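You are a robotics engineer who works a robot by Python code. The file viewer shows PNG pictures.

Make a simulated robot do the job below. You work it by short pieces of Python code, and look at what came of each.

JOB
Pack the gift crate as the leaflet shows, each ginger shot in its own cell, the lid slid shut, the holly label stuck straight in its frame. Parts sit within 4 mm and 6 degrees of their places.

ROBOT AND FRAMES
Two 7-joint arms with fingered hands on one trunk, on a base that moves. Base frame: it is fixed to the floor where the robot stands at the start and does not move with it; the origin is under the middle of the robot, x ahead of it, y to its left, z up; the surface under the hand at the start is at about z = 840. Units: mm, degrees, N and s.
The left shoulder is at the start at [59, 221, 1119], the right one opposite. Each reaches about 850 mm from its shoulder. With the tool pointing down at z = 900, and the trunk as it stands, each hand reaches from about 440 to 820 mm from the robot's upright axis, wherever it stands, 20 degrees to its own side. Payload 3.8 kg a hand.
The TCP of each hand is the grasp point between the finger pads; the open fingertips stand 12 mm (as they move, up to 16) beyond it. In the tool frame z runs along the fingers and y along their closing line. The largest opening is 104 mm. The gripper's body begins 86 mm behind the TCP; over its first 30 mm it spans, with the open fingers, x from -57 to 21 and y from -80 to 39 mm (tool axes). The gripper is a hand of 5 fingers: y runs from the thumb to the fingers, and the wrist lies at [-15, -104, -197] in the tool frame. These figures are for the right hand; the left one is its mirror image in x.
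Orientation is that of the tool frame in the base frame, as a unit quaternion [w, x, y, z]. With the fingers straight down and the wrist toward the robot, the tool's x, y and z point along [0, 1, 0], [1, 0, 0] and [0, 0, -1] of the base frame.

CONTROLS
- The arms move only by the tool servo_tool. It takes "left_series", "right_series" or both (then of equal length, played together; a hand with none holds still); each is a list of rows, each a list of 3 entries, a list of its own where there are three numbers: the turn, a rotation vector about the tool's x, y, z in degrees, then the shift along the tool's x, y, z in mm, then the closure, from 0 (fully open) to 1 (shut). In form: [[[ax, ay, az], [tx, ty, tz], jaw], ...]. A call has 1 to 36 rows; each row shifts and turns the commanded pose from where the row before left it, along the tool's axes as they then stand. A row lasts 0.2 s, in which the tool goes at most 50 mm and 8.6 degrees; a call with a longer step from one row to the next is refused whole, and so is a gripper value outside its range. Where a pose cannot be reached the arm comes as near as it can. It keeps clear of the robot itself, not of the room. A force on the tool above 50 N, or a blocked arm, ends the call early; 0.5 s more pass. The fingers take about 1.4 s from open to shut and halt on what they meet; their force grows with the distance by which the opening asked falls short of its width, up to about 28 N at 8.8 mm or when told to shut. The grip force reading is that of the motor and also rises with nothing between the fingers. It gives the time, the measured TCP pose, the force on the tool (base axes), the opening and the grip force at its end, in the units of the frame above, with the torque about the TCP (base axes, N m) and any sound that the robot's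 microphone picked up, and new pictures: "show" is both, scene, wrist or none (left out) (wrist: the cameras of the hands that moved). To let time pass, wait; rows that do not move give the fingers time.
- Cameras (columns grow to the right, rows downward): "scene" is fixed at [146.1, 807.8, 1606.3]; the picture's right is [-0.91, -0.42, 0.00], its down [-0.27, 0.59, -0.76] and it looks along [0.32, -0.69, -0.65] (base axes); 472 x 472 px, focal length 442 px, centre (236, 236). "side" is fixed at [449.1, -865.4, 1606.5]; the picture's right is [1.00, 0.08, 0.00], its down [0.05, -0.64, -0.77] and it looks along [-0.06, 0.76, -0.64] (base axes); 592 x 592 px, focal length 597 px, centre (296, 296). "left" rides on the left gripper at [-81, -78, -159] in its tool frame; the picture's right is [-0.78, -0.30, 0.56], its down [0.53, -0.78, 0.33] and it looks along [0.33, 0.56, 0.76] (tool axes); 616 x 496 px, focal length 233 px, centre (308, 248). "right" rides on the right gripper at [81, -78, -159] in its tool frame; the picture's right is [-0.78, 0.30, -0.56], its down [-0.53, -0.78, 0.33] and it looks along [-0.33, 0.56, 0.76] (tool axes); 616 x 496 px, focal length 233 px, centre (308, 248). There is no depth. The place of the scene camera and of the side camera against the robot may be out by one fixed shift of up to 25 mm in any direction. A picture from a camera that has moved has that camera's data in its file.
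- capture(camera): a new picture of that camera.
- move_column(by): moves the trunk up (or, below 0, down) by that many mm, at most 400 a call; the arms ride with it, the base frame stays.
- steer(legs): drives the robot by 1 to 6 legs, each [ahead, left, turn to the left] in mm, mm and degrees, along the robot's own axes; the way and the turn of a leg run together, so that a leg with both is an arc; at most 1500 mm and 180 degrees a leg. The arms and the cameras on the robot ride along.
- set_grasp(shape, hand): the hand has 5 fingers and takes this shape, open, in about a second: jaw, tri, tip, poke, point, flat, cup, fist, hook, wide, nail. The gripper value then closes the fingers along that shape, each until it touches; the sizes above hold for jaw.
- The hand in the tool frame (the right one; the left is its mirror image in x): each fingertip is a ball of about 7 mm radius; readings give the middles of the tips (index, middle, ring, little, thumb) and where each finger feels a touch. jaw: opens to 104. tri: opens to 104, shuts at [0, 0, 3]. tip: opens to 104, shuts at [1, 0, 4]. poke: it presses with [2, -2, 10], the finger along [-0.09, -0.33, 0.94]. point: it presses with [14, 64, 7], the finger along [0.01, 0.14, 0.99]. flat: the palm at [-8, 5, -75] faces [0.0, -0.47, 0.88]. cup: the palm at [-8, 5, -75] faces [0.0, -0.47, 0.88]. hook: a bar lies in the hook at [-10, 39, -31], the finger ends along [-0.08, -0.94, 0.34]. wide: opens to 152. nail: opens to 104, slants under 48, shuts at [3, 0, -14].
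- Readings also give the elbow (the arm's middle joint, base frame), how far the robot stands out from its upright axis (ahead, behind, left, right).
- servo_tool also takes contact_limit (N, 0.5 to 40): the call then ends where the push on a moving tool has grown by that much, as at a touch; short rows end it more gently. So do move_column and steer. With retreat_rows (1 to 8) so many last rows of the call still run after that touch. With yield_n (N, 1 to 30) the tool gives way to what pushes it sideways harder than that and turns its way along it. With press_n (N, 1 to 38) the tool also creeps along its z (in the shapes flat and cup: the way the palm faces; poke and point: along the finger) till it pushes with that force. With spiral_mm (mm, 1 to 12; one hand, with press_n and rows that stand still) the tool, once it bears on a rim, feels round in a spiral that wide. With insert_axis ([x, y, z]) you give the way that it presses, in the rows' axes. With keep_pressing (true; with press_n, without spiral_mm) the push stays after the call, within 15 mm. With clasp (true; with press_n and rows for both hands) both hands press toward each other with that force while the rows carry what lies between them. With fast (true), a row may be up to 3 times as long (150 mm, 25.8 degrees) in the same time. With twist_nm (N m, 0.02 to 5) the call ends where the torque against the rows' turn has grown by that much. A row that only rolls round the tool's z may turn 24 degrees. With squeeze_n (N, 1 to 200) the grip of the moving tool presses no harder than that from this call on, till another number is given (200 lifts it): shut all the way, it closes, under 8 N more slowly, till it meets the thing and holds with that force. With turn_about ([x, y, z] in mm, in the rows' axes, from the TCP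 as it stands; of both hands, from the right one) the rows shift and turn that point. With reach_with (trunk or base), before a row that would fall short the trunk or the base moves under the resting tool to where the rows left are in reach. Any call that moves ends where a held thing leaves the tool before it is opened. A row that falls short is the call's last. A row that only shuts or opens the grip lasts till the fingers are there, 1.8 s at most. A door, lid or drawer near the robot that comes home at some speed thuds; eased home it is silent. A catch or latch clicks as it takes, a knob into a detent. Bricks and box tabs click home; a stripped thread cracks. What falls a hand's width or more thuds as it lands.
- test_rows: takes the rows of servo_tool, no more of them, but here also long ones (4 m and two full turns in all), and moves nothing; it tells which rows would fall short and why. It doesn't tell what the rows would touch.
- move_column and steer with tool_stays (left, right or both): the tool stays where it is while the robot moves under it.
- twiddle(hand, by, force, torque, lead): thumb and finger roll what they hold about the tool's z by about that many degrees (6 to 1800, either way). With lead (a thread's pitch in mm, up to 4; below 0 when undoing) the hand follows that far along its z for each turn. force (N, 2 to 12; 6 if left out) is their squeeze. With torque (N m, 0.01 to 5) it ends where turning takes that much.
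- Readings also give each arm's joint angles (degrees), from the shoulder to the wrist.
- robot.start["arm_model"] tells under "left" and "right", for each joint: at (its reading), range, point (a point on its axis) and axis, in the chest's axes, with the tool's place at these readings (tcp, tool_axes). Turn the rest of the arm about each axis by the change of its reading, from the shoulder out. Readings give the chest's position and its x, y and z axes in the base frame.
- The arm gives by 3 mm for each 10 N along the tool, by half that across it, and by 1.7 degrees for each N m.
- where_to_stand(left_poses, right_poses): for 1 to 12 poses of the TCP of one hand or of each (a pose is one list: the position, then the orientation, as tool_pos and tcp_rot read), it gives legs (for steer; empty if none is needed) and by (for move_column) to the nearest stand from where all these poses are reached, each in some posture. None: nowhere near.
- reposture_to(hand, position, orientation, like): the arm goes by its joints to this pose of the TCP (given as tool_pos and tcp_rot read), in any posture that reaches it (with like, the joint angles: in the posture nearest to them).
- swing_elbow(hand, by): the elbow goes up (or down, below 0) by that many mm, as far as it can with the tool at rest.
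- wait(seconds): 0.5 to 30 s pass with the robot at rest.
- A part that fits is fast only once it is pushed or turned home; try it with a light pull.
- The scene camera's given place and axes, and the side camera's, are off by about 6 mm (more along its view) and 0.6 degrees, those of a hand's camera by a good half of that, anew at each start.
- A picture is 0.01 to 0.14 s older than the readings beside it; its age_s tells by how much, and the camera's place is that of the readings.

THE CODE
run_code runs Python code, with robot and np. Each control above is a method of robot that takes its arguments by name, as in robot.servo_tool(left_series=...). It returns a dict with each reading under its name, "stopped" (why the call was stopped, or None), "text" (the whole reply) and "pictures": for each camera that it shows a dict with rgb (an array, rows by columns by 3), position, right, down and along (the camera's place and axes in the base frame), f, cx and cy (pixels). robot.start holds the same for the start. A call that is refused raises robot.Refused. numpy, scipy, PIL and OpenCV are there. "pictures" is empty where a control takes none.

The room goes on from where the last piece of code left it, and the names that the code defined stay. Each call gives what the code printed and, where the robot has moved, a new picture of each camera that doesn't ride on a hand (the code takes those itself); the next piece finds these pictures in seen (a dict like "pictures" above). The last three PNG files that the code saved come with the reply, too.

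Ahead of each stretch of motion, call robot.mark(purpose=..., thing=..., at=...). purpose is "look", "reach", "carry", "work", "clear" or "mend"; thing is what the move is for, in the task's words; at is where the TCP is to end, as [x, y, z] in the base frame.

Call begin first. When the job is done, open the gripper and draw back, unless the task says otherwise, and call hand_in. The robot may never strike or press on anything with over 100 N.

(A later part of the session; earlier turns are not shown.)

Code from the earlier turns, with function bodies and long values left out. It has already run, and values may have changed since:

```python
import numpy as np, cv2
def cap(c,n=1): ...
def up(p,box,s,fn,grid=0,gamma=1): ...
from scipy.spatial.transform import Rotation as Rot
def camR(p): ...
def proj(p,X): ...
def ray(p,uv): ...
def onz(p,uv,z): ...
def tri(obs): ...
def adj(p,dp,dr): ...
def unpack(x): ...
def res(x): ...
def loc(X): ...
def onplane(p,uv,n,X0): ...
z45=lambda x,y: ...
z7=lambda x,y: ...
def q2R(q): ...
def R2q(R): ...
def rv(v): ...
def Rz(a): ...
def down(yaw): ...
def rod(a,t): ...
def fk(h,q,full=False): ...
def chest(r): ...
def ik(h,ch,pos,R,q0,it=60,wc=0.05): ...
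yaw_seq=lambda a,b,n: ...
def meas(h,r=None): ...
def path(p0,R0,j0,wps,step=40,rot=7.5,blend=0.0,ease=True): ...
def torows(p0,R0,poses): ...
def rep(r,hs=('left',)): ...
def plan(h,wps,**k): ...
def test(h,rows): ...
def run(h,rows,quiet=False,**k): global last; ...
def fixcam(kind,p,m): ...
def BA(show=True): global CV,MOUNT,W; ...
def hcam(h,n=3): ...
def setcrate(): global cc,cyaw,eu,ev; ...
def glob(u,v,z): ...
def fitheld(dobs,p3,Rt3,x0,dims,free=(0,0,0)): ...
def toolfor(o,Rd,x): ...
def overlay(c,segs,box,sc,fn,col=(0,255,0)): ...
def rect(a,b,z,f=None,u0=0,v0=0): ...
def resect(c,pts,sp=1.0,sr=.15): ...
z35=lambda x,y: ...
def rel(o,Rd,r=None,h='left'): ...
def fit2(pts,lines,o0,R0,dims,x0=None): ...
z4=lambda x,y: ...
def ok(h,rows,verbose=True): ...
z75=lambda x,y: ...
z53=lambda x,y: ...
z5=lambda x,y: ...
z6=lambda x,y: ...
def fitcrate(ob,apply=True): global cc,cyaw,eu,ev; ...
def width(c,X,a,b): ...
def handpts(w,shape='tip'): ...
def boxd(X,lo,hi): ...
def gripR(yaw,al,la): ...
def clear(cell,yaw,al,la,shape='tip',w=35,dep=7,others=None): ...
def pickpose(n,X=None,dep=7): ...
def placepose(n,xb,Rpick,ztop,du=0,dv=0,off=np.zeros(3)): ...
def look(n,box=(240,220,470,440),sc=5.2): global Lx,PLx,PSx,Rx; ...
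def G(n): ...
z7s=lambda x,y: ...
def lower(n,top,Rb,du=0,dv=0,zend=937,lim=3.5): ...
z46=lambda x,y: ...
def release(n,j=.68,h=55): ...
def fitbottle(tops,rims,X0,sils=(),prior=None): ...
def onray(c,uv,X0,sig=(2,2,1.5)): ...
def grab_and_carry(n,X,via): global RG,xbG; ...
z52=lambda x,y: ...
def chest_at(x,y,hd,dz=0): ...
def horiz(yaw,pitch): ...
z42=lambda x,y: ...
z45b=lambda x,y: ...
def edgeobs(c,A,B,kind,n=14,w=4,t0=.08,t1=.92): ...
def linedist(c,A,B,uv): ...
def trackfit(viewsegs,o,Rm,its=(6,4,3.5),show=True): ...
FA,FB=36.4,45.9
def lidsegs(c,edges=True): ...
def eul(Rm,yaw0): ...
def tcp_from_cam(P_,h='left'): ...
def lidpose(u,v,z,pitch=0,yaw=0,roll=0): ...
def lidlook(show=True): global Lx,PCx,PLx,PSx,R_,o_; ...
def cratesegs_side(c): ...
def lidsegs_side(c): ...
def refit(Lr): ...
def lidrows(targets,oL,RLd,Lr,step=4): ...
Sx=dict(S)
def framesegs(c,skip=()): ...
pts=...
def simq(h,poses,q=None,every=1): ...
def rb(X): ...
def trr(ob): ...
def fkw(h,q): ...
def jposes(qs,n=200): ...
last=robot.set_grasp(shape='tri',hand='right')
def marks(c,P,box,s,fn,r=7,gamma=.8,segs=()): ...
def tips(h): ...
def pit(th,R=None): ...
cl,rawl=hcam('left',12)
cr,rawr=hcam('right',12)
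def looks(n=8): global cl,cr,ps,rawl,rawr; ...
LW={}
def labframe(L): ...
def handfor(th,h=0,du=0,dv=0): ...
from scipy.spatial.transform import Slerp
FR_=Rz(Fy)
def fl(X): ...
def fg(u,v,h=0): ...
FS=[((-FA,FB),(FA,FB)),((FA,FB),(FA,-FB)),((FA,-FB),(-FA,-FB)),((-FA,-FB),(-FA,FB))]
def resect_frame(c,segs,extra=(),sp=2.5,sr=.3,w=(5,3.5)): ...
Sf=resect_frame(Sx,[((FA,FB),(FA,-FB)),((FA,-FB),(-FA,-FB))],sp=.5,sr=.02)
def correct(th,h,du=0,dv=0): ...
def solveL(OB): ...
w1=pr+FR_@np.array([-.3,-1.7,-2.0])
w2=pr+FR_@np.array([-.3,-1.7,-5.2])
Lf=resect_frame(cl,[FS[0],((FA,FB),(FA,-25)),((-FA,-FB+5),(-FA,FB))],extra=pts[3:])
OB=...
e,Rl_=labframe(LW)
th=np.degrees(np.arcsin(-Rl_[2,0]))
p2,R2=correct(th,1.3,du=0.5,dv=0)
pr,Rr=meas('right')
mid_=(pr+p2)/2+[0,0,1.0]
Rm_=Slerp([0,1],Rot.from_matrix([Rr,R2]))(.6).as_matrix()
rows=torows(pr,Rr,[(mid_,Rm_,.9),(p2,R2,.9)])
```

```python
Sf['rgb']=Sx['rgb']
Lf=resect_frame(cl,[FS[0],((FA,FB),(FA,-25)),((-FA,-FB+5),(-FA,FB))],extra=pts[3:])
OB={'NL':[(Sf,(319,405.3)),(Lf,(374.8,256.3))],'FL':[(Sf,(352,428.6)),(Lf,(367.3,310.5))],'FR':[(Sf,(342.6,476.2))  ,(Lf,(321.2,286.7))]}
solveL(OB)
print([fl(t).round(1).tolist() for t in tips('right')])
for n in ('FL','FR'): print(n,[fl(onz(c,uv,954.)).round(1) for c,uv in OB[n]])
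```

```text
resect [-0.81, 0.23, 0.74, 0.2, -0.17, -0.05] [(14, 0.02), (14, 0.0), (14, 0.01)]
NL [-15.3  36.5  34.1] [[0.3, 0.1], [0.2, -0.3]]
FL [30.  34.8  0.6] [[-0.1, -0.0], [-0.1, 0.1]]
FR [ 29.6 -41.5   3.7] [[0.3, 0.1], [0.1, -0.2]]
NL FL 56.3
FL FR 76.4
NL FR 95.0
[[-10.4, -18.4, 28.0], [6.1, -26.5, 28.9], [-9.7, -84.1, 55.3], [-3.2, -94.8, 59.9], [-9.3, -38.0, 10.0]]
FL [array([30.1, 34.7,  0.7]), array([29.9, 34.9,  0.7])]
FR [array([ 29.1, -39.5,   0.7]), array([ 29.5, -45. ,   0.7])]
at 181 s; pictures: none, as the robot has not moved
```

```python
pr,Rr=meas('right')
rows=torows(pr,Rr,[(pr+FR_@np.array([-.3,2.1,.4]),Rr,.9),(pr+FR_@np.array([-.6,2.2,-2.2]),Rr,.9)])
if ok('right',rows):
    run('right',rows,contact_limit=3);print(last['right_fingertips'],last.get('right_touch'))
    looks()
    up(Sx,(290,380,380,500),9,'a.png',grid=10,gamma=.8);up(cr,(215,210,345,360),7,'b.png',gamma=.7,grid=10);up(cl,(295,205,425,335),8,'c.png',grid=10,gamma=.7)
```

```text
2 every row is in reach
t 182.2 stopped None {}
right [ 451.2 -425.6  974.1] yaw 58.7 z [ 49.1  57.8 -65.1] F [-0.3, -0.1, -0.7] M [-0.01, 0.02, 0.01] w 10.1 g 0.1 q [ 50.  17. -41.  68. 121. -60. -85.] el [5.7, -549.8, 1011.3]
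[[9.3, 12.6, 3.8], [-9.1, 11.9, 4.8], [-25.5, -7.0, -55.6], [-36.8, -8.2, -62.7], [0.2, -13.4, 3.3]] [[3.8, 16.6, 6.1], None, None, None, None]
at 182 s; pictures: scene, side, a.png, b.png, c.png
```

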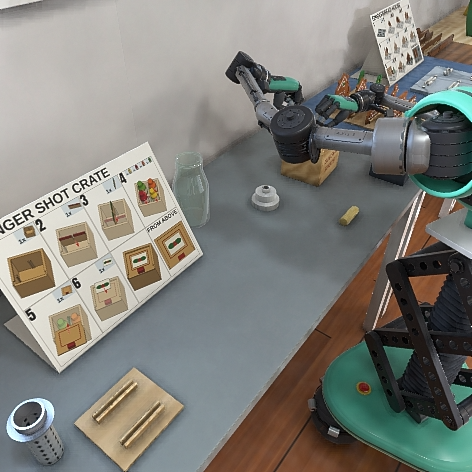

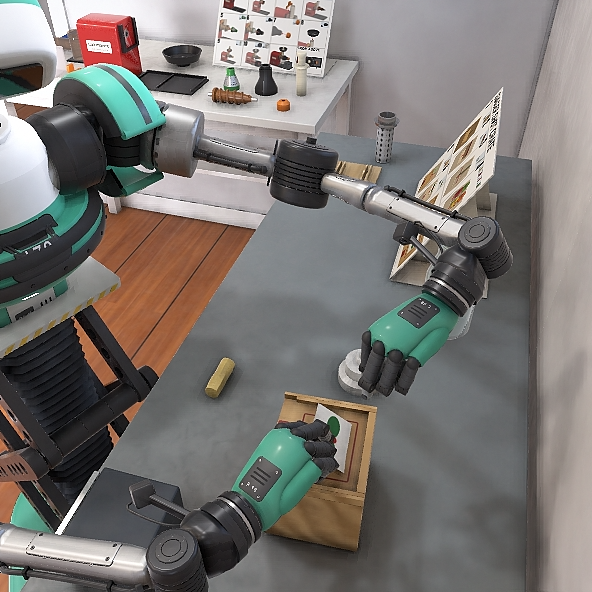

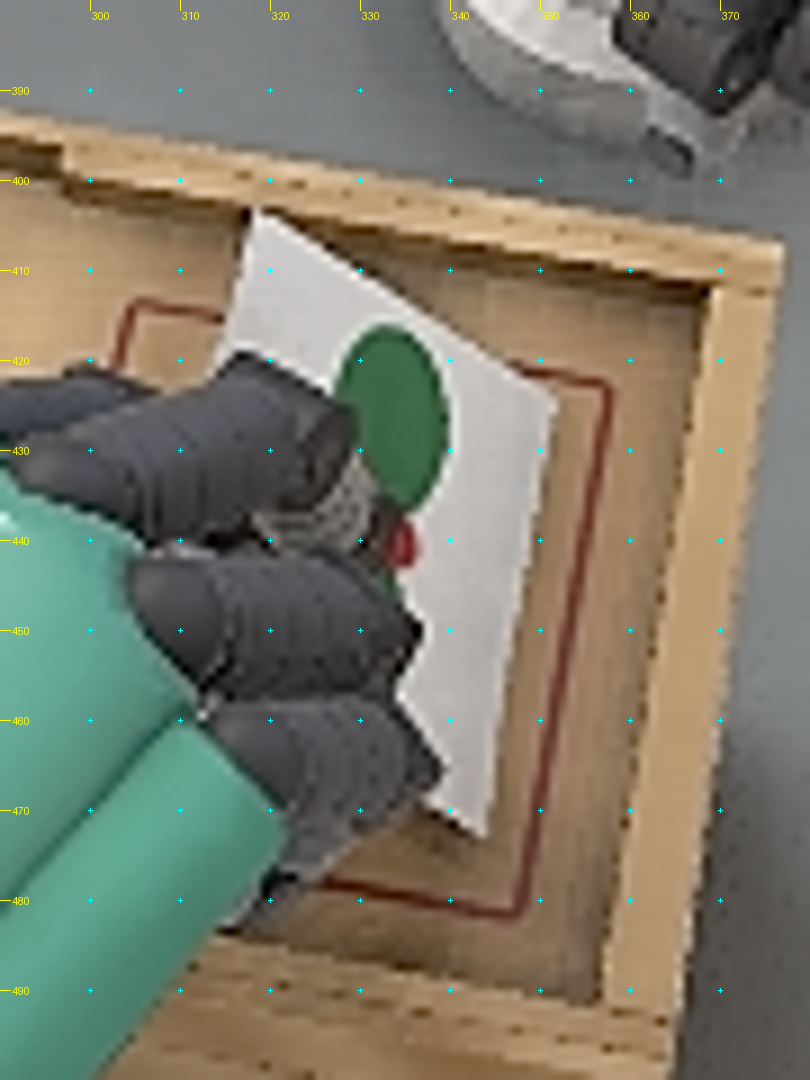

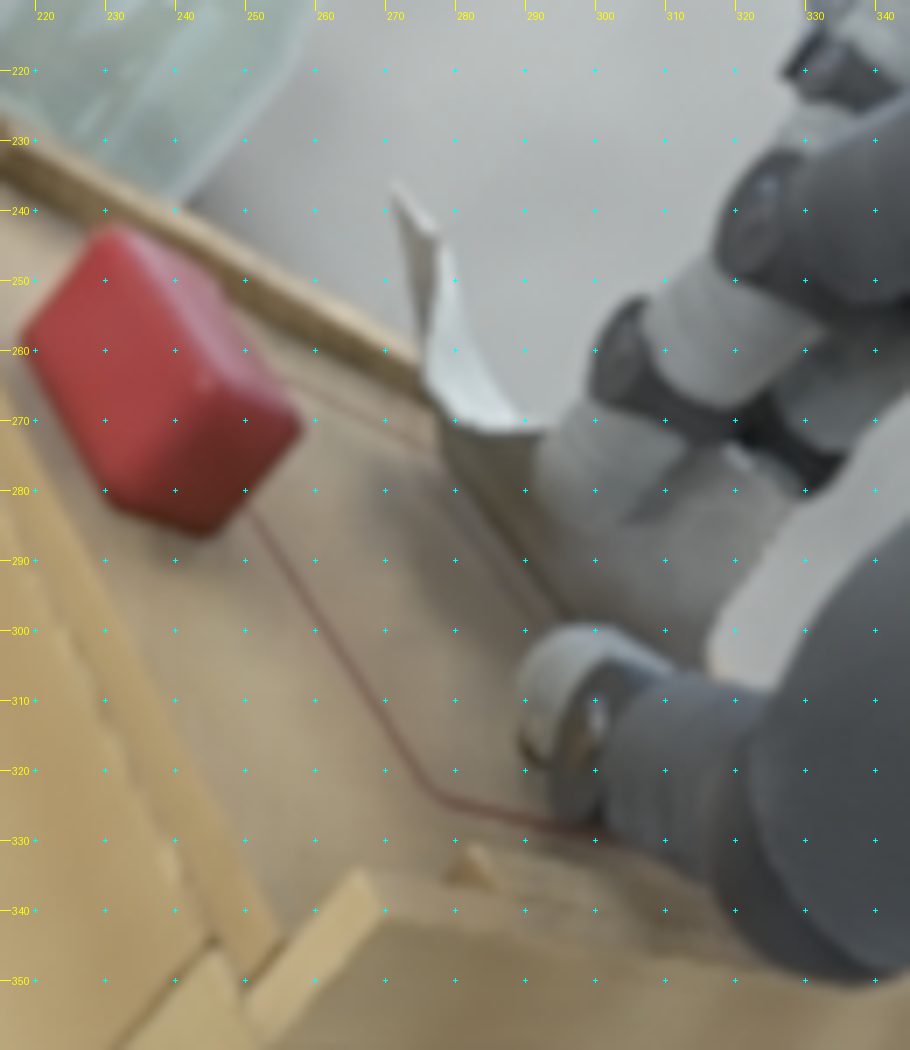

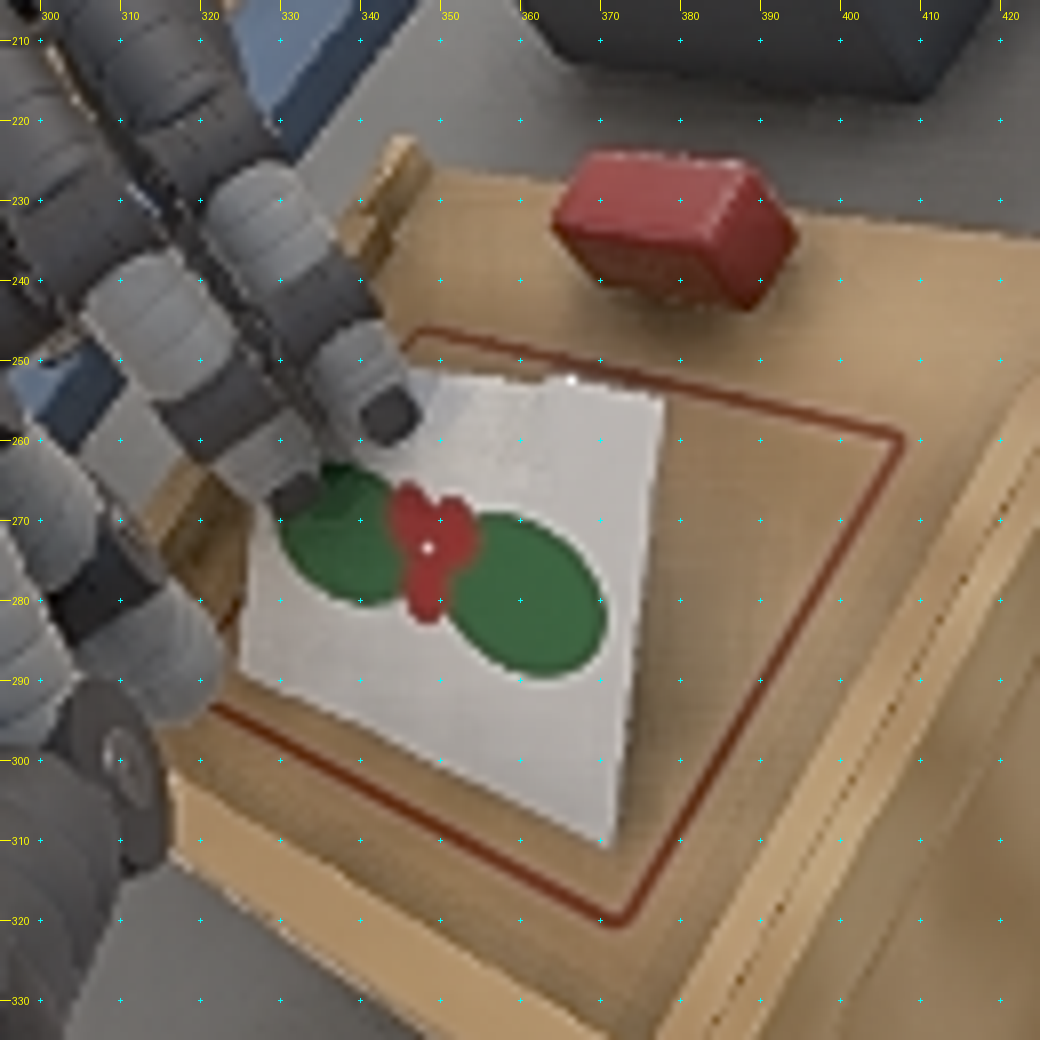

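```python
Sf['rgb']=Sx['rgb']
Lf=resect_frame(cl,[FS[0],((FA,FB),(FA,-25)),((-FA,-FB+5),(-FA,FB))],extra=pts[3:])
OB={'NL':[(Sf,(318.2,402.8)),(Lf,(378.2,255))],'FL':[(Sf,(352,424.3)),(Lf,(371.6,311.2))],'FR':[(Sf,(343.8,473.2))  ,(Lf,(324.6,288.9))]}
solveL(OB)
print([fl(t).round(1).tolist() for t in tips('right')])
for n in ('FL','FR'): print(n,[fl(onz(c,uv,954.)).round(1) for c,uv in OB[n]])
# where the left fingertip really is, against its reading
TL=tips('left');marks(Sf,[TL[0]],(345,365,405,415),14,'a.png');marks(Lf,[TL[0]],(285,255,345,315),14,'b.png')
print(fl(TL[0]),last['left_fingertips'],fl(meas('left')[0]),fl(Lf['position']),fl(cl['position']))
```

```text
resect [-0.82, 0.33, 0.75, 0.18, -0.17, -0.06] [(14, 0.03), (14, 0.0), (14, 0.03)]
NL [-17.1  39.9  34.8] [[0.2, 0.1], [0.1, -0.2]]
FL [28.9 40.7  2. ] [[-0.1, -0.0], [-0.1, 0.2]]
FR [ 30.1 -35.8   1.9] [[0.1, 0.0], [0.0, -0.1]]
NL FL 56.5
FL FR 76.5
NL FR 95.0
[[-9.4, -15.2, 27.1], [6.8, -23.9, 27.4], [-8.9, -81.6, 53.7], [-2.3, -92.4, 58.3], [-8.6, -35.5, 8.5]]
FL [array([29.1, 41.7,  0.7]), array([28.5, 39.8,  0.7])]
FR [array([ 29.9, -35. ,   0.7]), array([ 30. , -37.1,   0.7])]
[43.5 35.6 73.7] [[-2.0, 0.9, 2.8], [8.5, -2.8, -46.7], [25.1, -6.9, -54.8], [37.9, -7.8, -62.3], [-6.0, -2.7, -41.1]] [46.2 35.9 76. ] [ 62.4 187.7 196.6] [ 63.3 187.5 195.9]
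at 182 s; pictures: a.png, b.png
```

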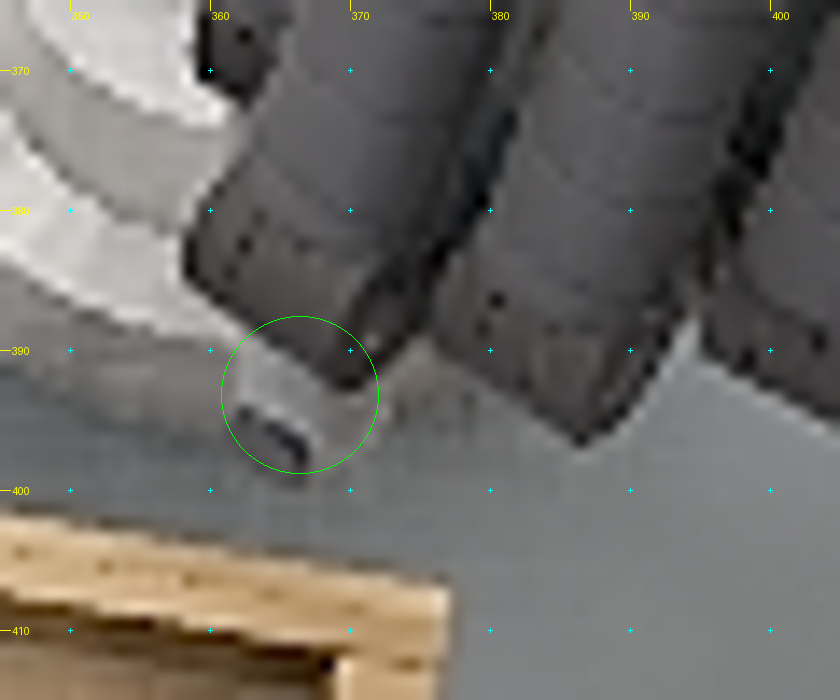

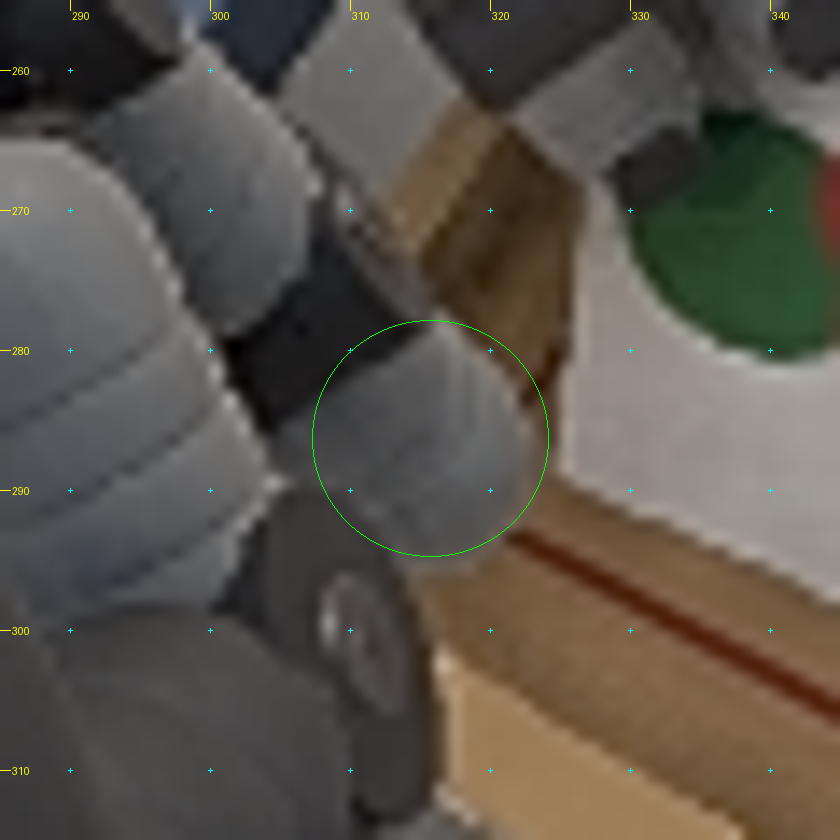

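```python
TIP=np.array([-1.8,0.2,3.2])     # middle of the left fingertip in the tool frame
def Rpoke(yaw,lean=6,pitch=70): return Rot.from_rotvec(np.radians(lean)*FR_[:,1]).as_matrix()@horiz(yaw,pitch)
def tipat(u,v,h,R): return fg(u,v,h)-R@TIP
Rp=Rpoke(-100)
pl,Rl=meas('left');pr,Rr=meas('right')
posesL=path(pl,Rl,0,[(tipat(32,16,42,Rpoke(-106)),Rpoke(-106),0),(tipat(23,5,20,Rp),Rp,0)],step=18,rot=7,blend=.5)
n=len(posesL);posesR=[(pr+FR_@np.array([.8,-1.3,0])*min(1,(i+1)/2),Rr,.9) for i in range(n)]
rl,rr=torows(pl,Rl,posesL),torows(pr,Rr,posesR)
t=robot.test_rows(left_series=rl,right_series=rr)['text'];print(n,t)
if t.startswith('every row is in reach'):
    robot.mark(purpose='reach',thing='holly label',at=tipat(23,5,7,Rp).round().tolist())
    last=robot.servo_tool(left_series=rl,right_series=rr);rep(last,('left','right'));print(last['right_fingertips'],last.get('right_touch'),last.get('left_touch'))
    looks()
    up(Sx,(290,380,400,500),9,'a.png',grid=10,gamma=.8);up(cr,(215,190,345,340),7,'b.png',gamma=.7,grid=10);up(cl,(270,190,450,370),6,'c.png',grid=10,gamma=.7)
    print(fl(tips('left')[0]))
```

```text
7 every row is in reach
left fingertips at the last pose, as now bent (base frame): [[485.0, -396.0, 974.0], [504.0, -378.0, 1019.0], [522.0, -374.0, 1023.0], [536.0, -373.0, 1028.0], [489.0, -377.0, 1015.0]]
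right fingertips at the last pose, as now bent (base frame): [[449.0, -411.0, 980.0], [463.0, -423.0, 981.0], [440.0, -477.0, 1006.0], [445.0, -488.0, 1011.0], [447.0, -432.0, 962.0]]
t 184.0 stopped None {}
left [ 488.5 -393.6  976. ] yaw -97.6 z [-15.9 -32.5 -93.2] F [-0.8, -0.3, 0.2] M [-0.02, -0.02, -0.02] w 0.0 g 0.0 q [ 69.  50. -66.  86. 115. -49. -45.] el [389.6, 55.7, 1117.2]
right [ 450.3 -426.3  973.2] yaw 58.7 z [ 49.1  57.7 -65.3] F [-0.1, -0.2, -0.3] M [0.0, -0.05, 0.02] w 9.7 g 0.0 q [ 50.  17. -41.  67. 121. -61. -85.] el [6.9, -551.6, 1011.7]
[[9.0, 12.0, 4.3], [-9.1, 11.9, 4.8], [-25.5, -7.0, -55.6], [-36.8, -8.2, -62.7], [0.2, -13.4, 3.3]] [[4.0, 15.3, 6.3], None, None, None, None] None
[24.3  5.1 20.6]
at 184 s; pictures: scene, side, a.png, b.png, c.png
```

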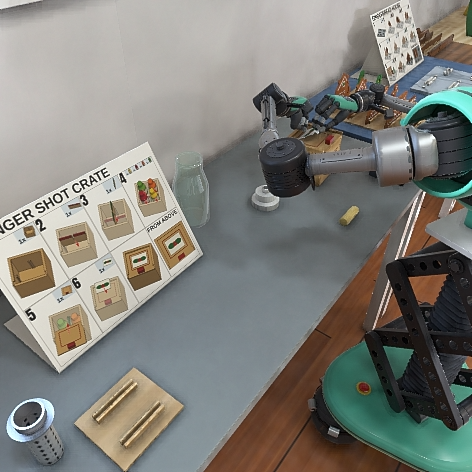

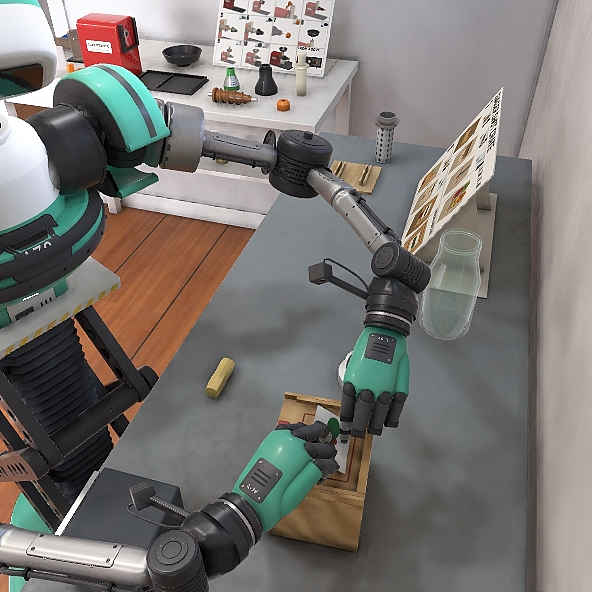

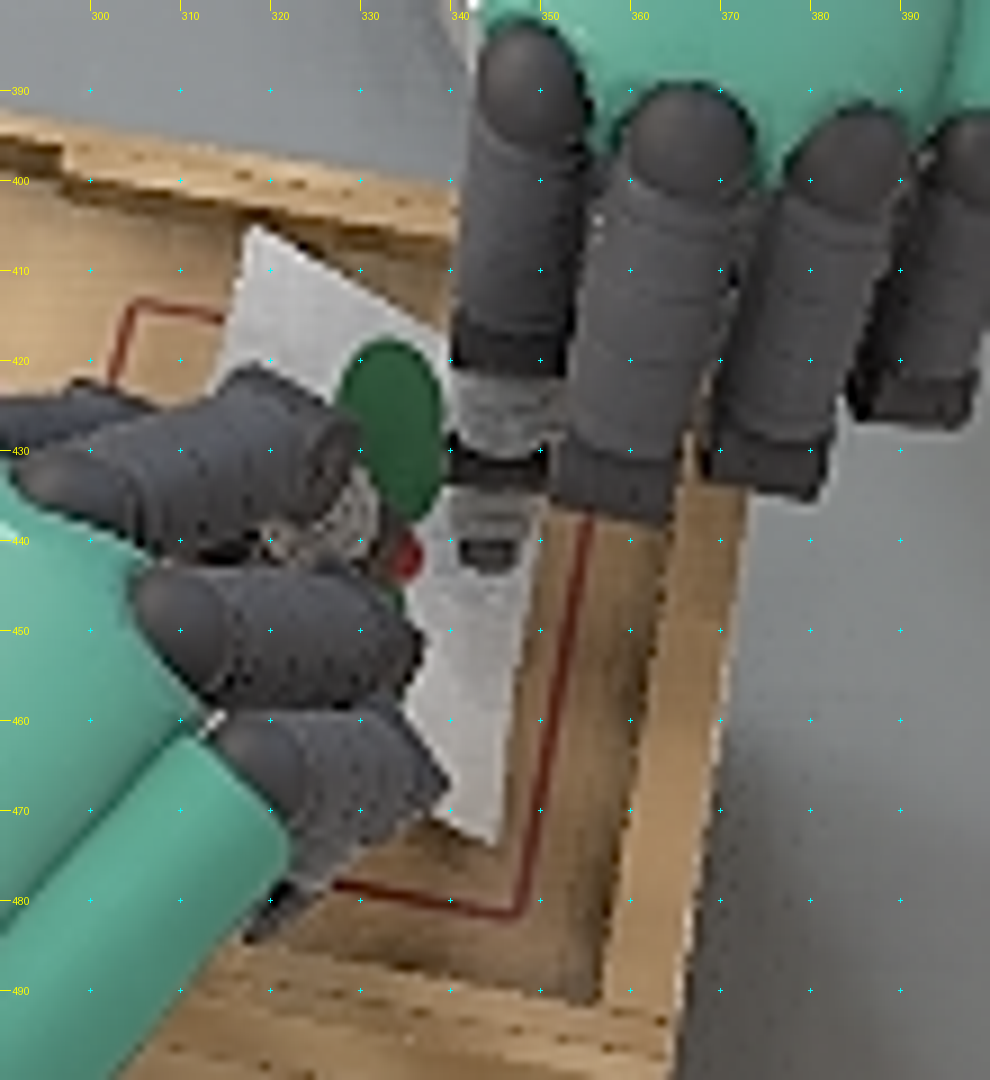

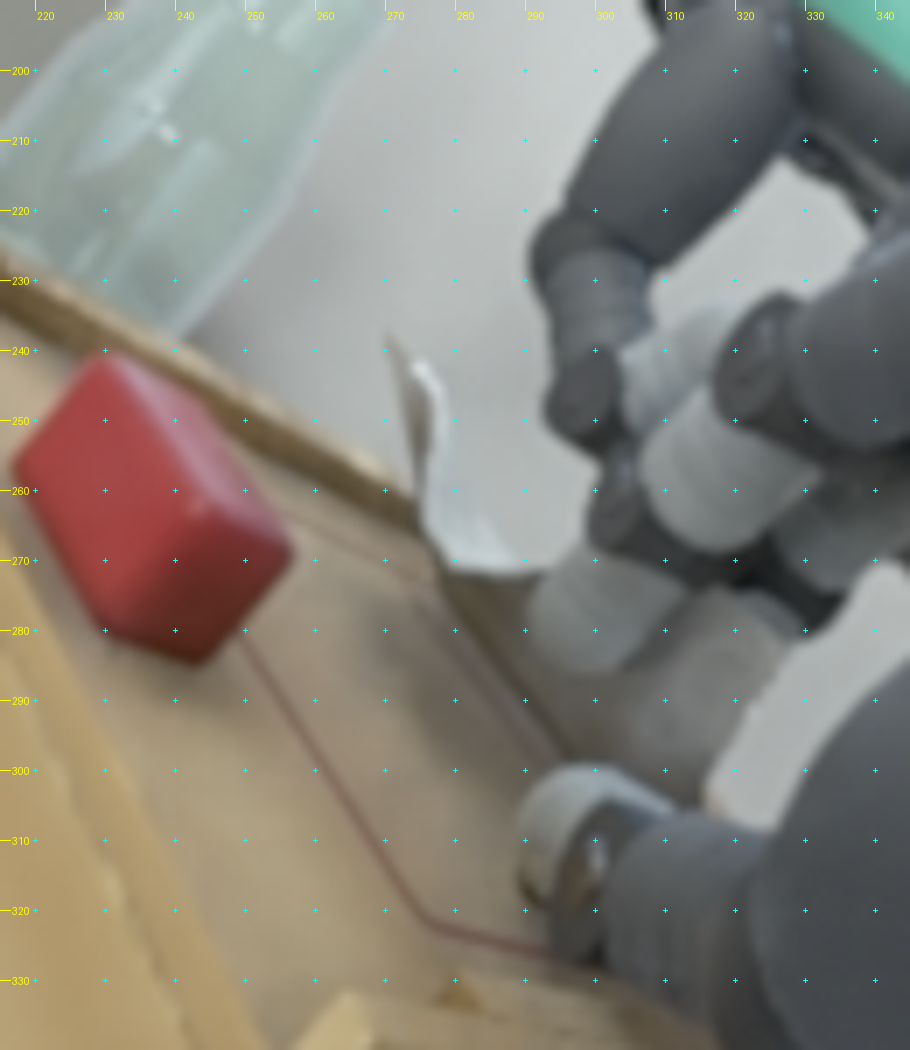

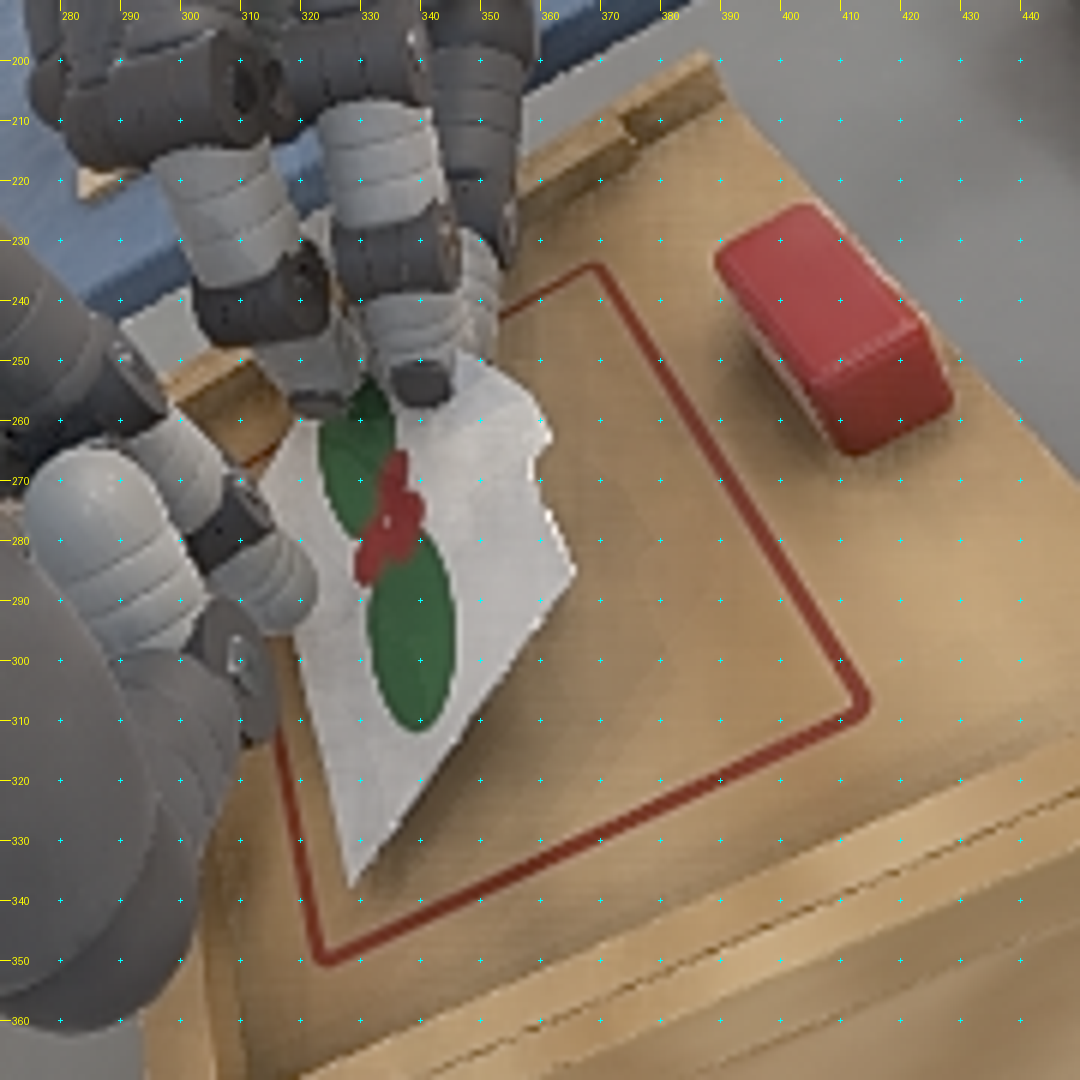

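```python
Sf['rgb']=Sx['rgb']
LSEG=[FS[0],((FA,FB),(FA,22)),((-FA,-FB),(-FA,FB)),((-FA,-FB),(-20,-FB))]
Lf=resect_frame(cl,LSEG,w=(7,4.5))
OB={'NL':[(Sf,(318,404.6)),(Lf,(366,285.3))],'FR':[(Sf,(345.1,474))  ,(Lf,(313,271))]}
for n,ob in OB.items(): X=tri(ob);LW[n]=X;print(n,fl(X).round(1),[(proj(c,X)-uv).round(1).tolist() for c,uv in ob])
for h in (.5,1.5,2.5):
    X=onz(Lf,(328.3,338.5),953.3+h);print('FL',fl(X).round(1),np.linalg.norm(X-LW['NL']).round(1),np.linalg.norm(X-LW['FR']).round(1))
X=tri([(Sf,(344.3,438.5)),(Lf,(315,288))]);print('left tip',fl(X).round(1),'reading',fl(tips('left')[0]).round(1))
```

```text
resect [-1.32, -1.26, 0.58, -0.13, 0.1, 0.09] [(14, -0.02), (14, 0.01), (14, 0.01), (13, 0.04)]
NL [-17.5  37.9  33.6] [[-0.2, -0.0], [-0.3, 0.2]]
FR [ 31.  -36.9   2. ] [[-0.6, 0.1], [-0.6, 0.4]]
FL [30.2 38.7  0.5] 58.0 75.6
FL [29.7 39.4  1.5] 57.1 76.3
FL [29.3 40.   2.5] 56.2 77.0
left tip [24.   3.1 19.1] reading [24.3  5.1 20.6]
at 184 s; pictures: none, as the robot has not moved
```

```python
pl,Rl=meas('left')
robot.mark(purpose='work',thing='holly label',at=(pl+FR_@np.array([-1.5,0,-12.5])).round().tolist())
poses=[(pl+FR_@np.array(d),Rl,0) for d in ([-1.5,0,-4],[-1.5,0,-8],[-1.5,0,-11],[-1.5,0,-13.5],[-1.5,0,-16])]
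rows=torows(pl,Rl,poses)
if ok('left',rows):
    run('left',rows,contact_limit=4);rep(last,('right',));print(last['right_fingertips'],last.get('right_touch'),last.get('left_touch'),fl(tips('left')[0]))
    looks()
    up(Sx,(290,380,400,500),9,'a.png',grid=10,gamma=.8);up(cr,(215,190,345,340),7,'b.png',gamma=.7,grid=10);up(cl,(270,180,450,360),6,'c.png',grid=10,gamma=.7)
```

```text
5 every row is in reach
t 185.2 stopped None {}
left [ 487.3 -393.7  962.5] yaw -97.7 z [-16.1 -32.8 -93.1] F [-1.1, -0.3, 1.7] M [0.02, 0.03, -0.02] w 0.0 g 0.2 q [ 67.  50. -65.  86. 115. -48. -46.] el [389.6, 53.4, 1112.8]
t 185.2 stopped None {}
right [ 450.3 -425.9  972.9] yaw 58.7 z [ 49.1  57.7 -65.3] F [0.6, 0.2, -1.1] M [0.01, 0.05, 0.03] w 10.2 g 0.0 q [ 50.  17. -41.  67. 121. -61. -85.] el [7.0, -549.4, 1013.0]
[[9.0, 12.0, 4.3], [-9.1, 11.9, 4.8], [-25.5, -7.0, -55.6], [-36.8, -8.2, -62.7], [0.2, -13.4, 3.3]] [None, None, None, None, [4.0, -15.9, 11.7]] [[-3.9, 2.1, 10.8], None, None, None, None] [23.1  4.8  7.1]
at 186 s; pictures: scene, side, a.png, b.png, c.png
```

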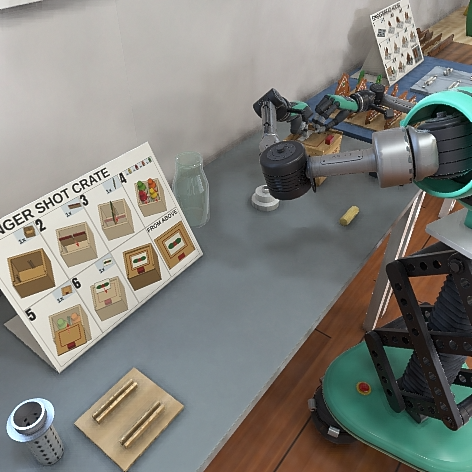

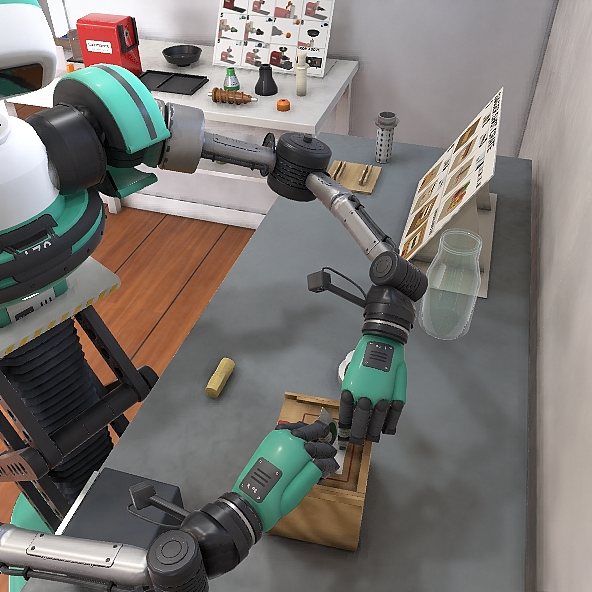

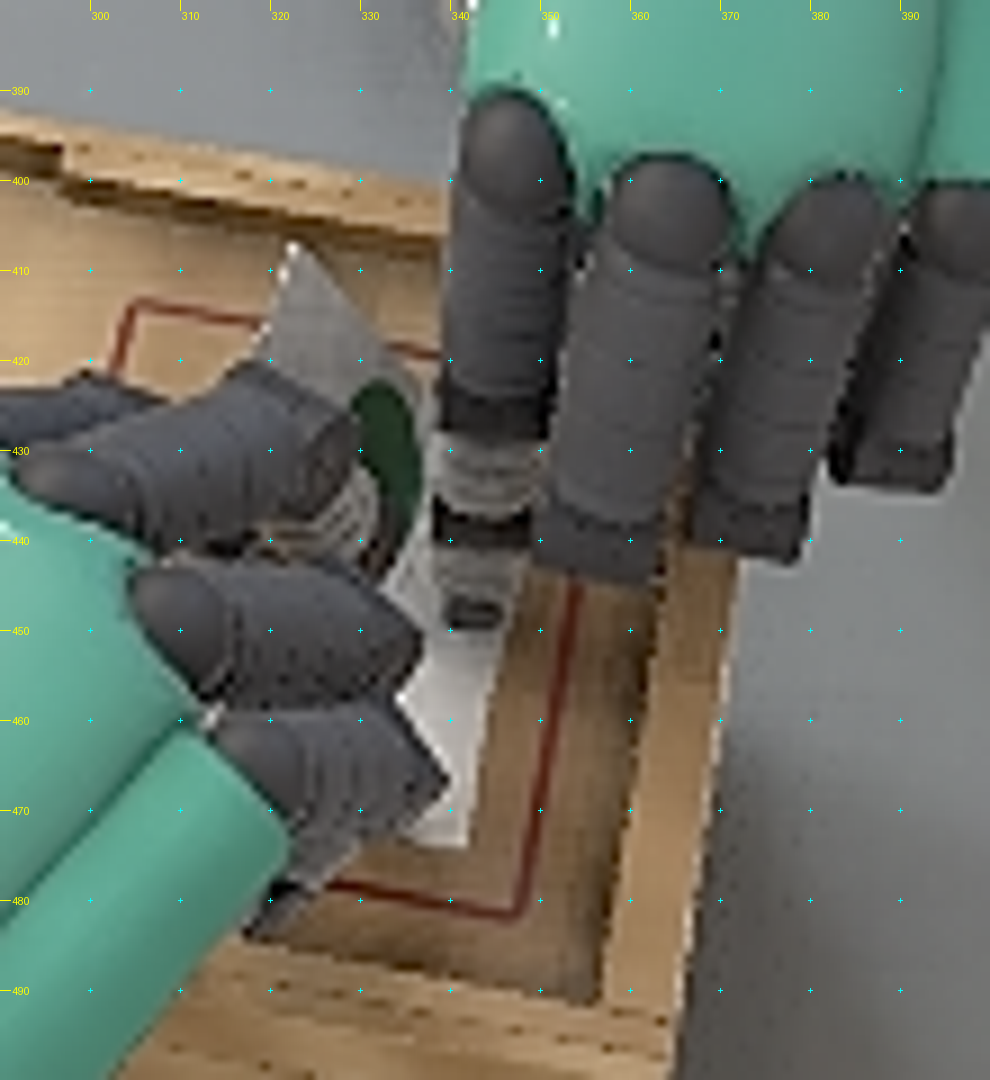

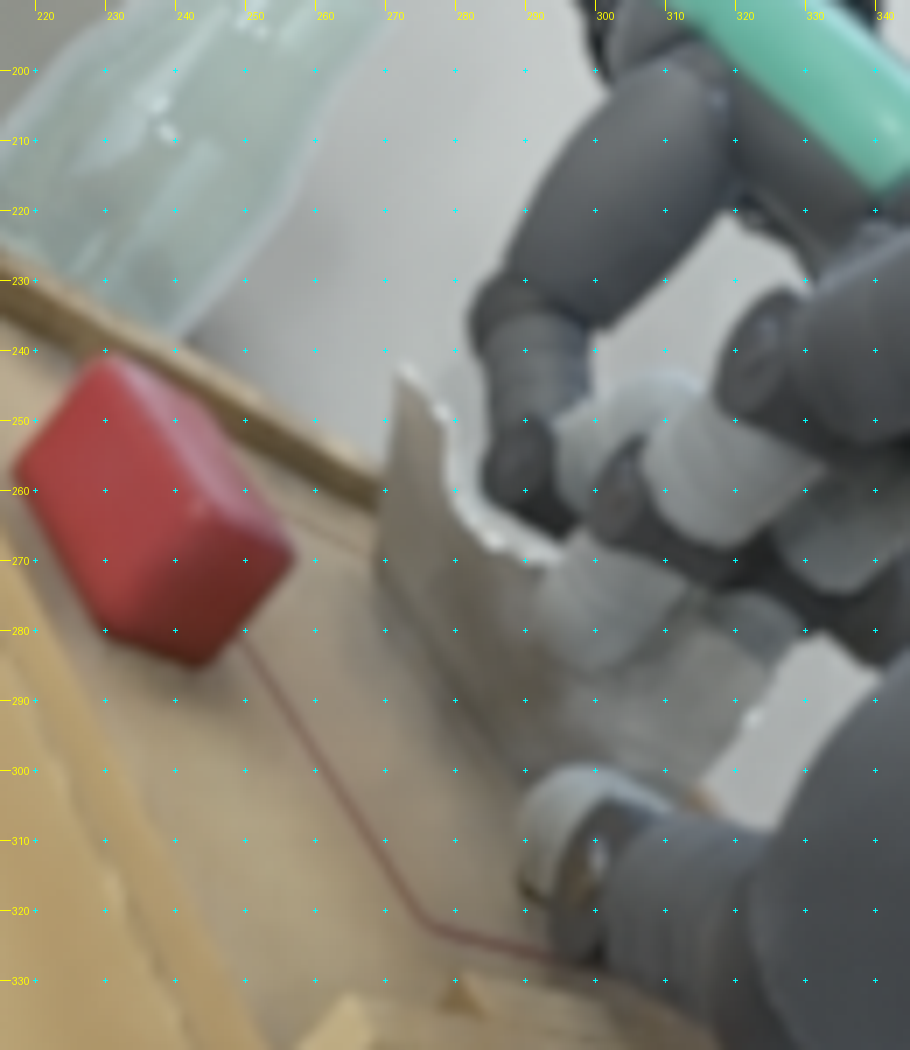

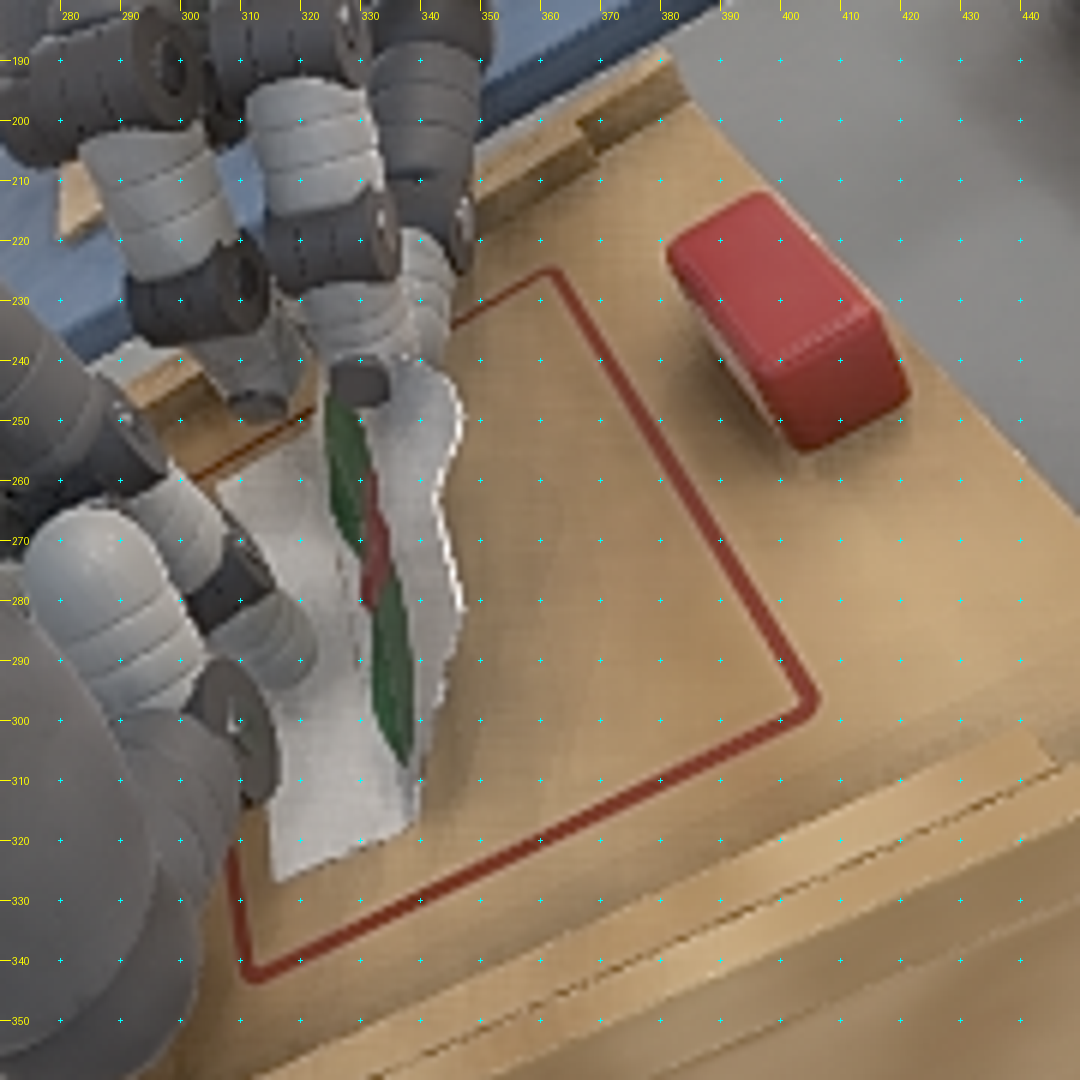

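```python
Sf['rgb']=Sx['rgb']
Lf=resect_frame(cl,[FS[0],((FA,FB),(FA,30)),((-FA,-FB),(-FA,FB)),((-FA,-FB),(-20,-FB)),((10,-FB),(28,-FB))],w=(7,4.5))
for n,c,uv in (('FL',Lf,(315.6,327.2)),('bendL',Lf,(339,317.5)),('FR',Lf,(305.8,260.5)),('rightedge',Lf,(320,254)),('FR side',Sf,(341.8,474)),('far edge side',Sf,(346.3,450))):
    print(n,fl(onz(c,uv,953.3+.6)).round(1))
print('NL',fl(tri([(Sf,(322.5,407)),(Lf,(347,281))])).round(1))
print([fl(t).round(1).tolist() for t in tips('right')], fl(meas('right')[0]+meas('right')[1]@np.array([4,-15.9,11.7])))
up(cl,(300,215,370,335),9,'a.png',grid=10,gamma=.8)
```

```text
resect [-2.04, -0.89, -0.02, -0.1, 0.05, 0.03] [(14, -0.0), (13, 0.02), (14, 0.0), (12, 0.03), (6, 0.0)]
FL [30.6 35.4  0.6]
bendL [10.8 36.9  0.6]
FR [ 28.6 -41.4   0.6]
rightedge [ 12.2 -38.8   0.6]
FR side [ 27.7 -36.6   0.6]
far edge side [27.8 -0.3  0.6]
NL [-11.1  37.7  30.6]
[[-10.0, -15.8, 25.1], [6.0, -24.3, 26.2], [-9.8, -82.0, 52.6], [-3.2, -92.7, 57.2], [-9.5, -36.0, 7.3]] [-10.  -30.3  -0.3]
at 186 s; pictures: a.png
```

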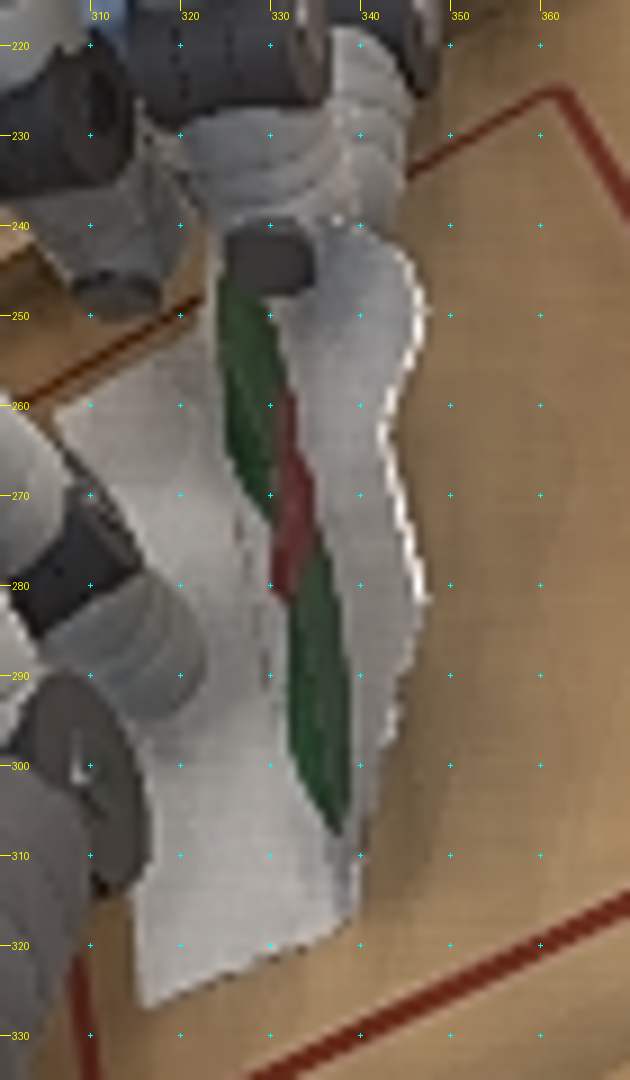

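```python
pl,Rl=meas('left');ax=(Rl.T@np.array([0,0,-1.])).tolist()
run('left',[[[0,0,0],[0,0,0],0]]*4,press_n=10,keep_pressing=True,insert_axis=ax);print(last['text'].split('\n')[-1],last.get('left_touch'),fl(tips('left')[0]))
pr,Rr=meas('right');d=FR_@np.array([-.65,-.1,.75])
rows=torows(pr,Rr,[(pr+d*s,Rr,.9) for s in (2,5,9,14,19)])
if ok('right',rows):
    robot.mark(purpose='clear',thing='holly label',at=(pr+d*60).round().tolist())
    run('right',rows,contact_limit=4);rep(last,('left',));print(last['right_fingertips'],last.get('right_touch'),last.get('left_touch'))
    looks()
    up(Sx,(290,380,400,500),9,'a.png',grid=10,gamma=.8);up(cr,(215,210,345,360),7,'b.png',gamma=.7,grid=10);up(cl,(270,180,450,360),6,'c.png',grid=10,gamma=.7)
```

```text
t 186.5 stopped None {}
left [ 486.2 -394.2  961.8] yaw -97.7 z [-15.8 -33.3 -93. ] F [-1.3, 0.4, 10.1] M [-0.05, -0.01, -0.04] w 0.0 g 0.1 q [ 67.  50. -65.  86. 116. -48. -47.] el [389.7, 56.2, 1110.7]
chest axes: [[0.8189, -0.5669, -0.0892], [0.5692, 0.8222, 0.0001], [0.0733, -0.0508, 0.996]] [[1.5, 2.9, 10.1], None, None, None, None] [22.1  4.2  6.4]
5 every row is in reach
t 188.6 stopped None {}
right [ 438.5 -427.1  988.9] yaw 58.7 z [ 49.3  57.8 -65. ] F [-0.6, -0.2, 0.2] M [0.01, 0.02, 0.04] w 10.3 g 0.1 q [ 50.  20. -41.  72. 121. -60. -82.] el [-4.8, -557.7, 1011.2]
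t 188.6 stopped None {}
left [ 486.2 -394.2  961.8] yaw -97.7 z [-15.8 -33.6 -92.8] F [-0.4, 0.5, 9.5] M [-0.05, 0.01, 0.02] w 0.0 g 0.1 q [ 67.  50. -65.  86. 116. -48. -47.] el [389.7, 56.2, 1110.7]
[[8.8, 12.7, 4.3], [-9.1, 11.9, 4.8], [-25.5, -7.0, -55.6], [-36.8, -8.2, -62.7], [0.2, -13.4, 3.3]] None [[0.5, 3.0, 9.6], None, None, None, None]
at 189 s; pictures: scene, side, a.png, b.png, c.png
```

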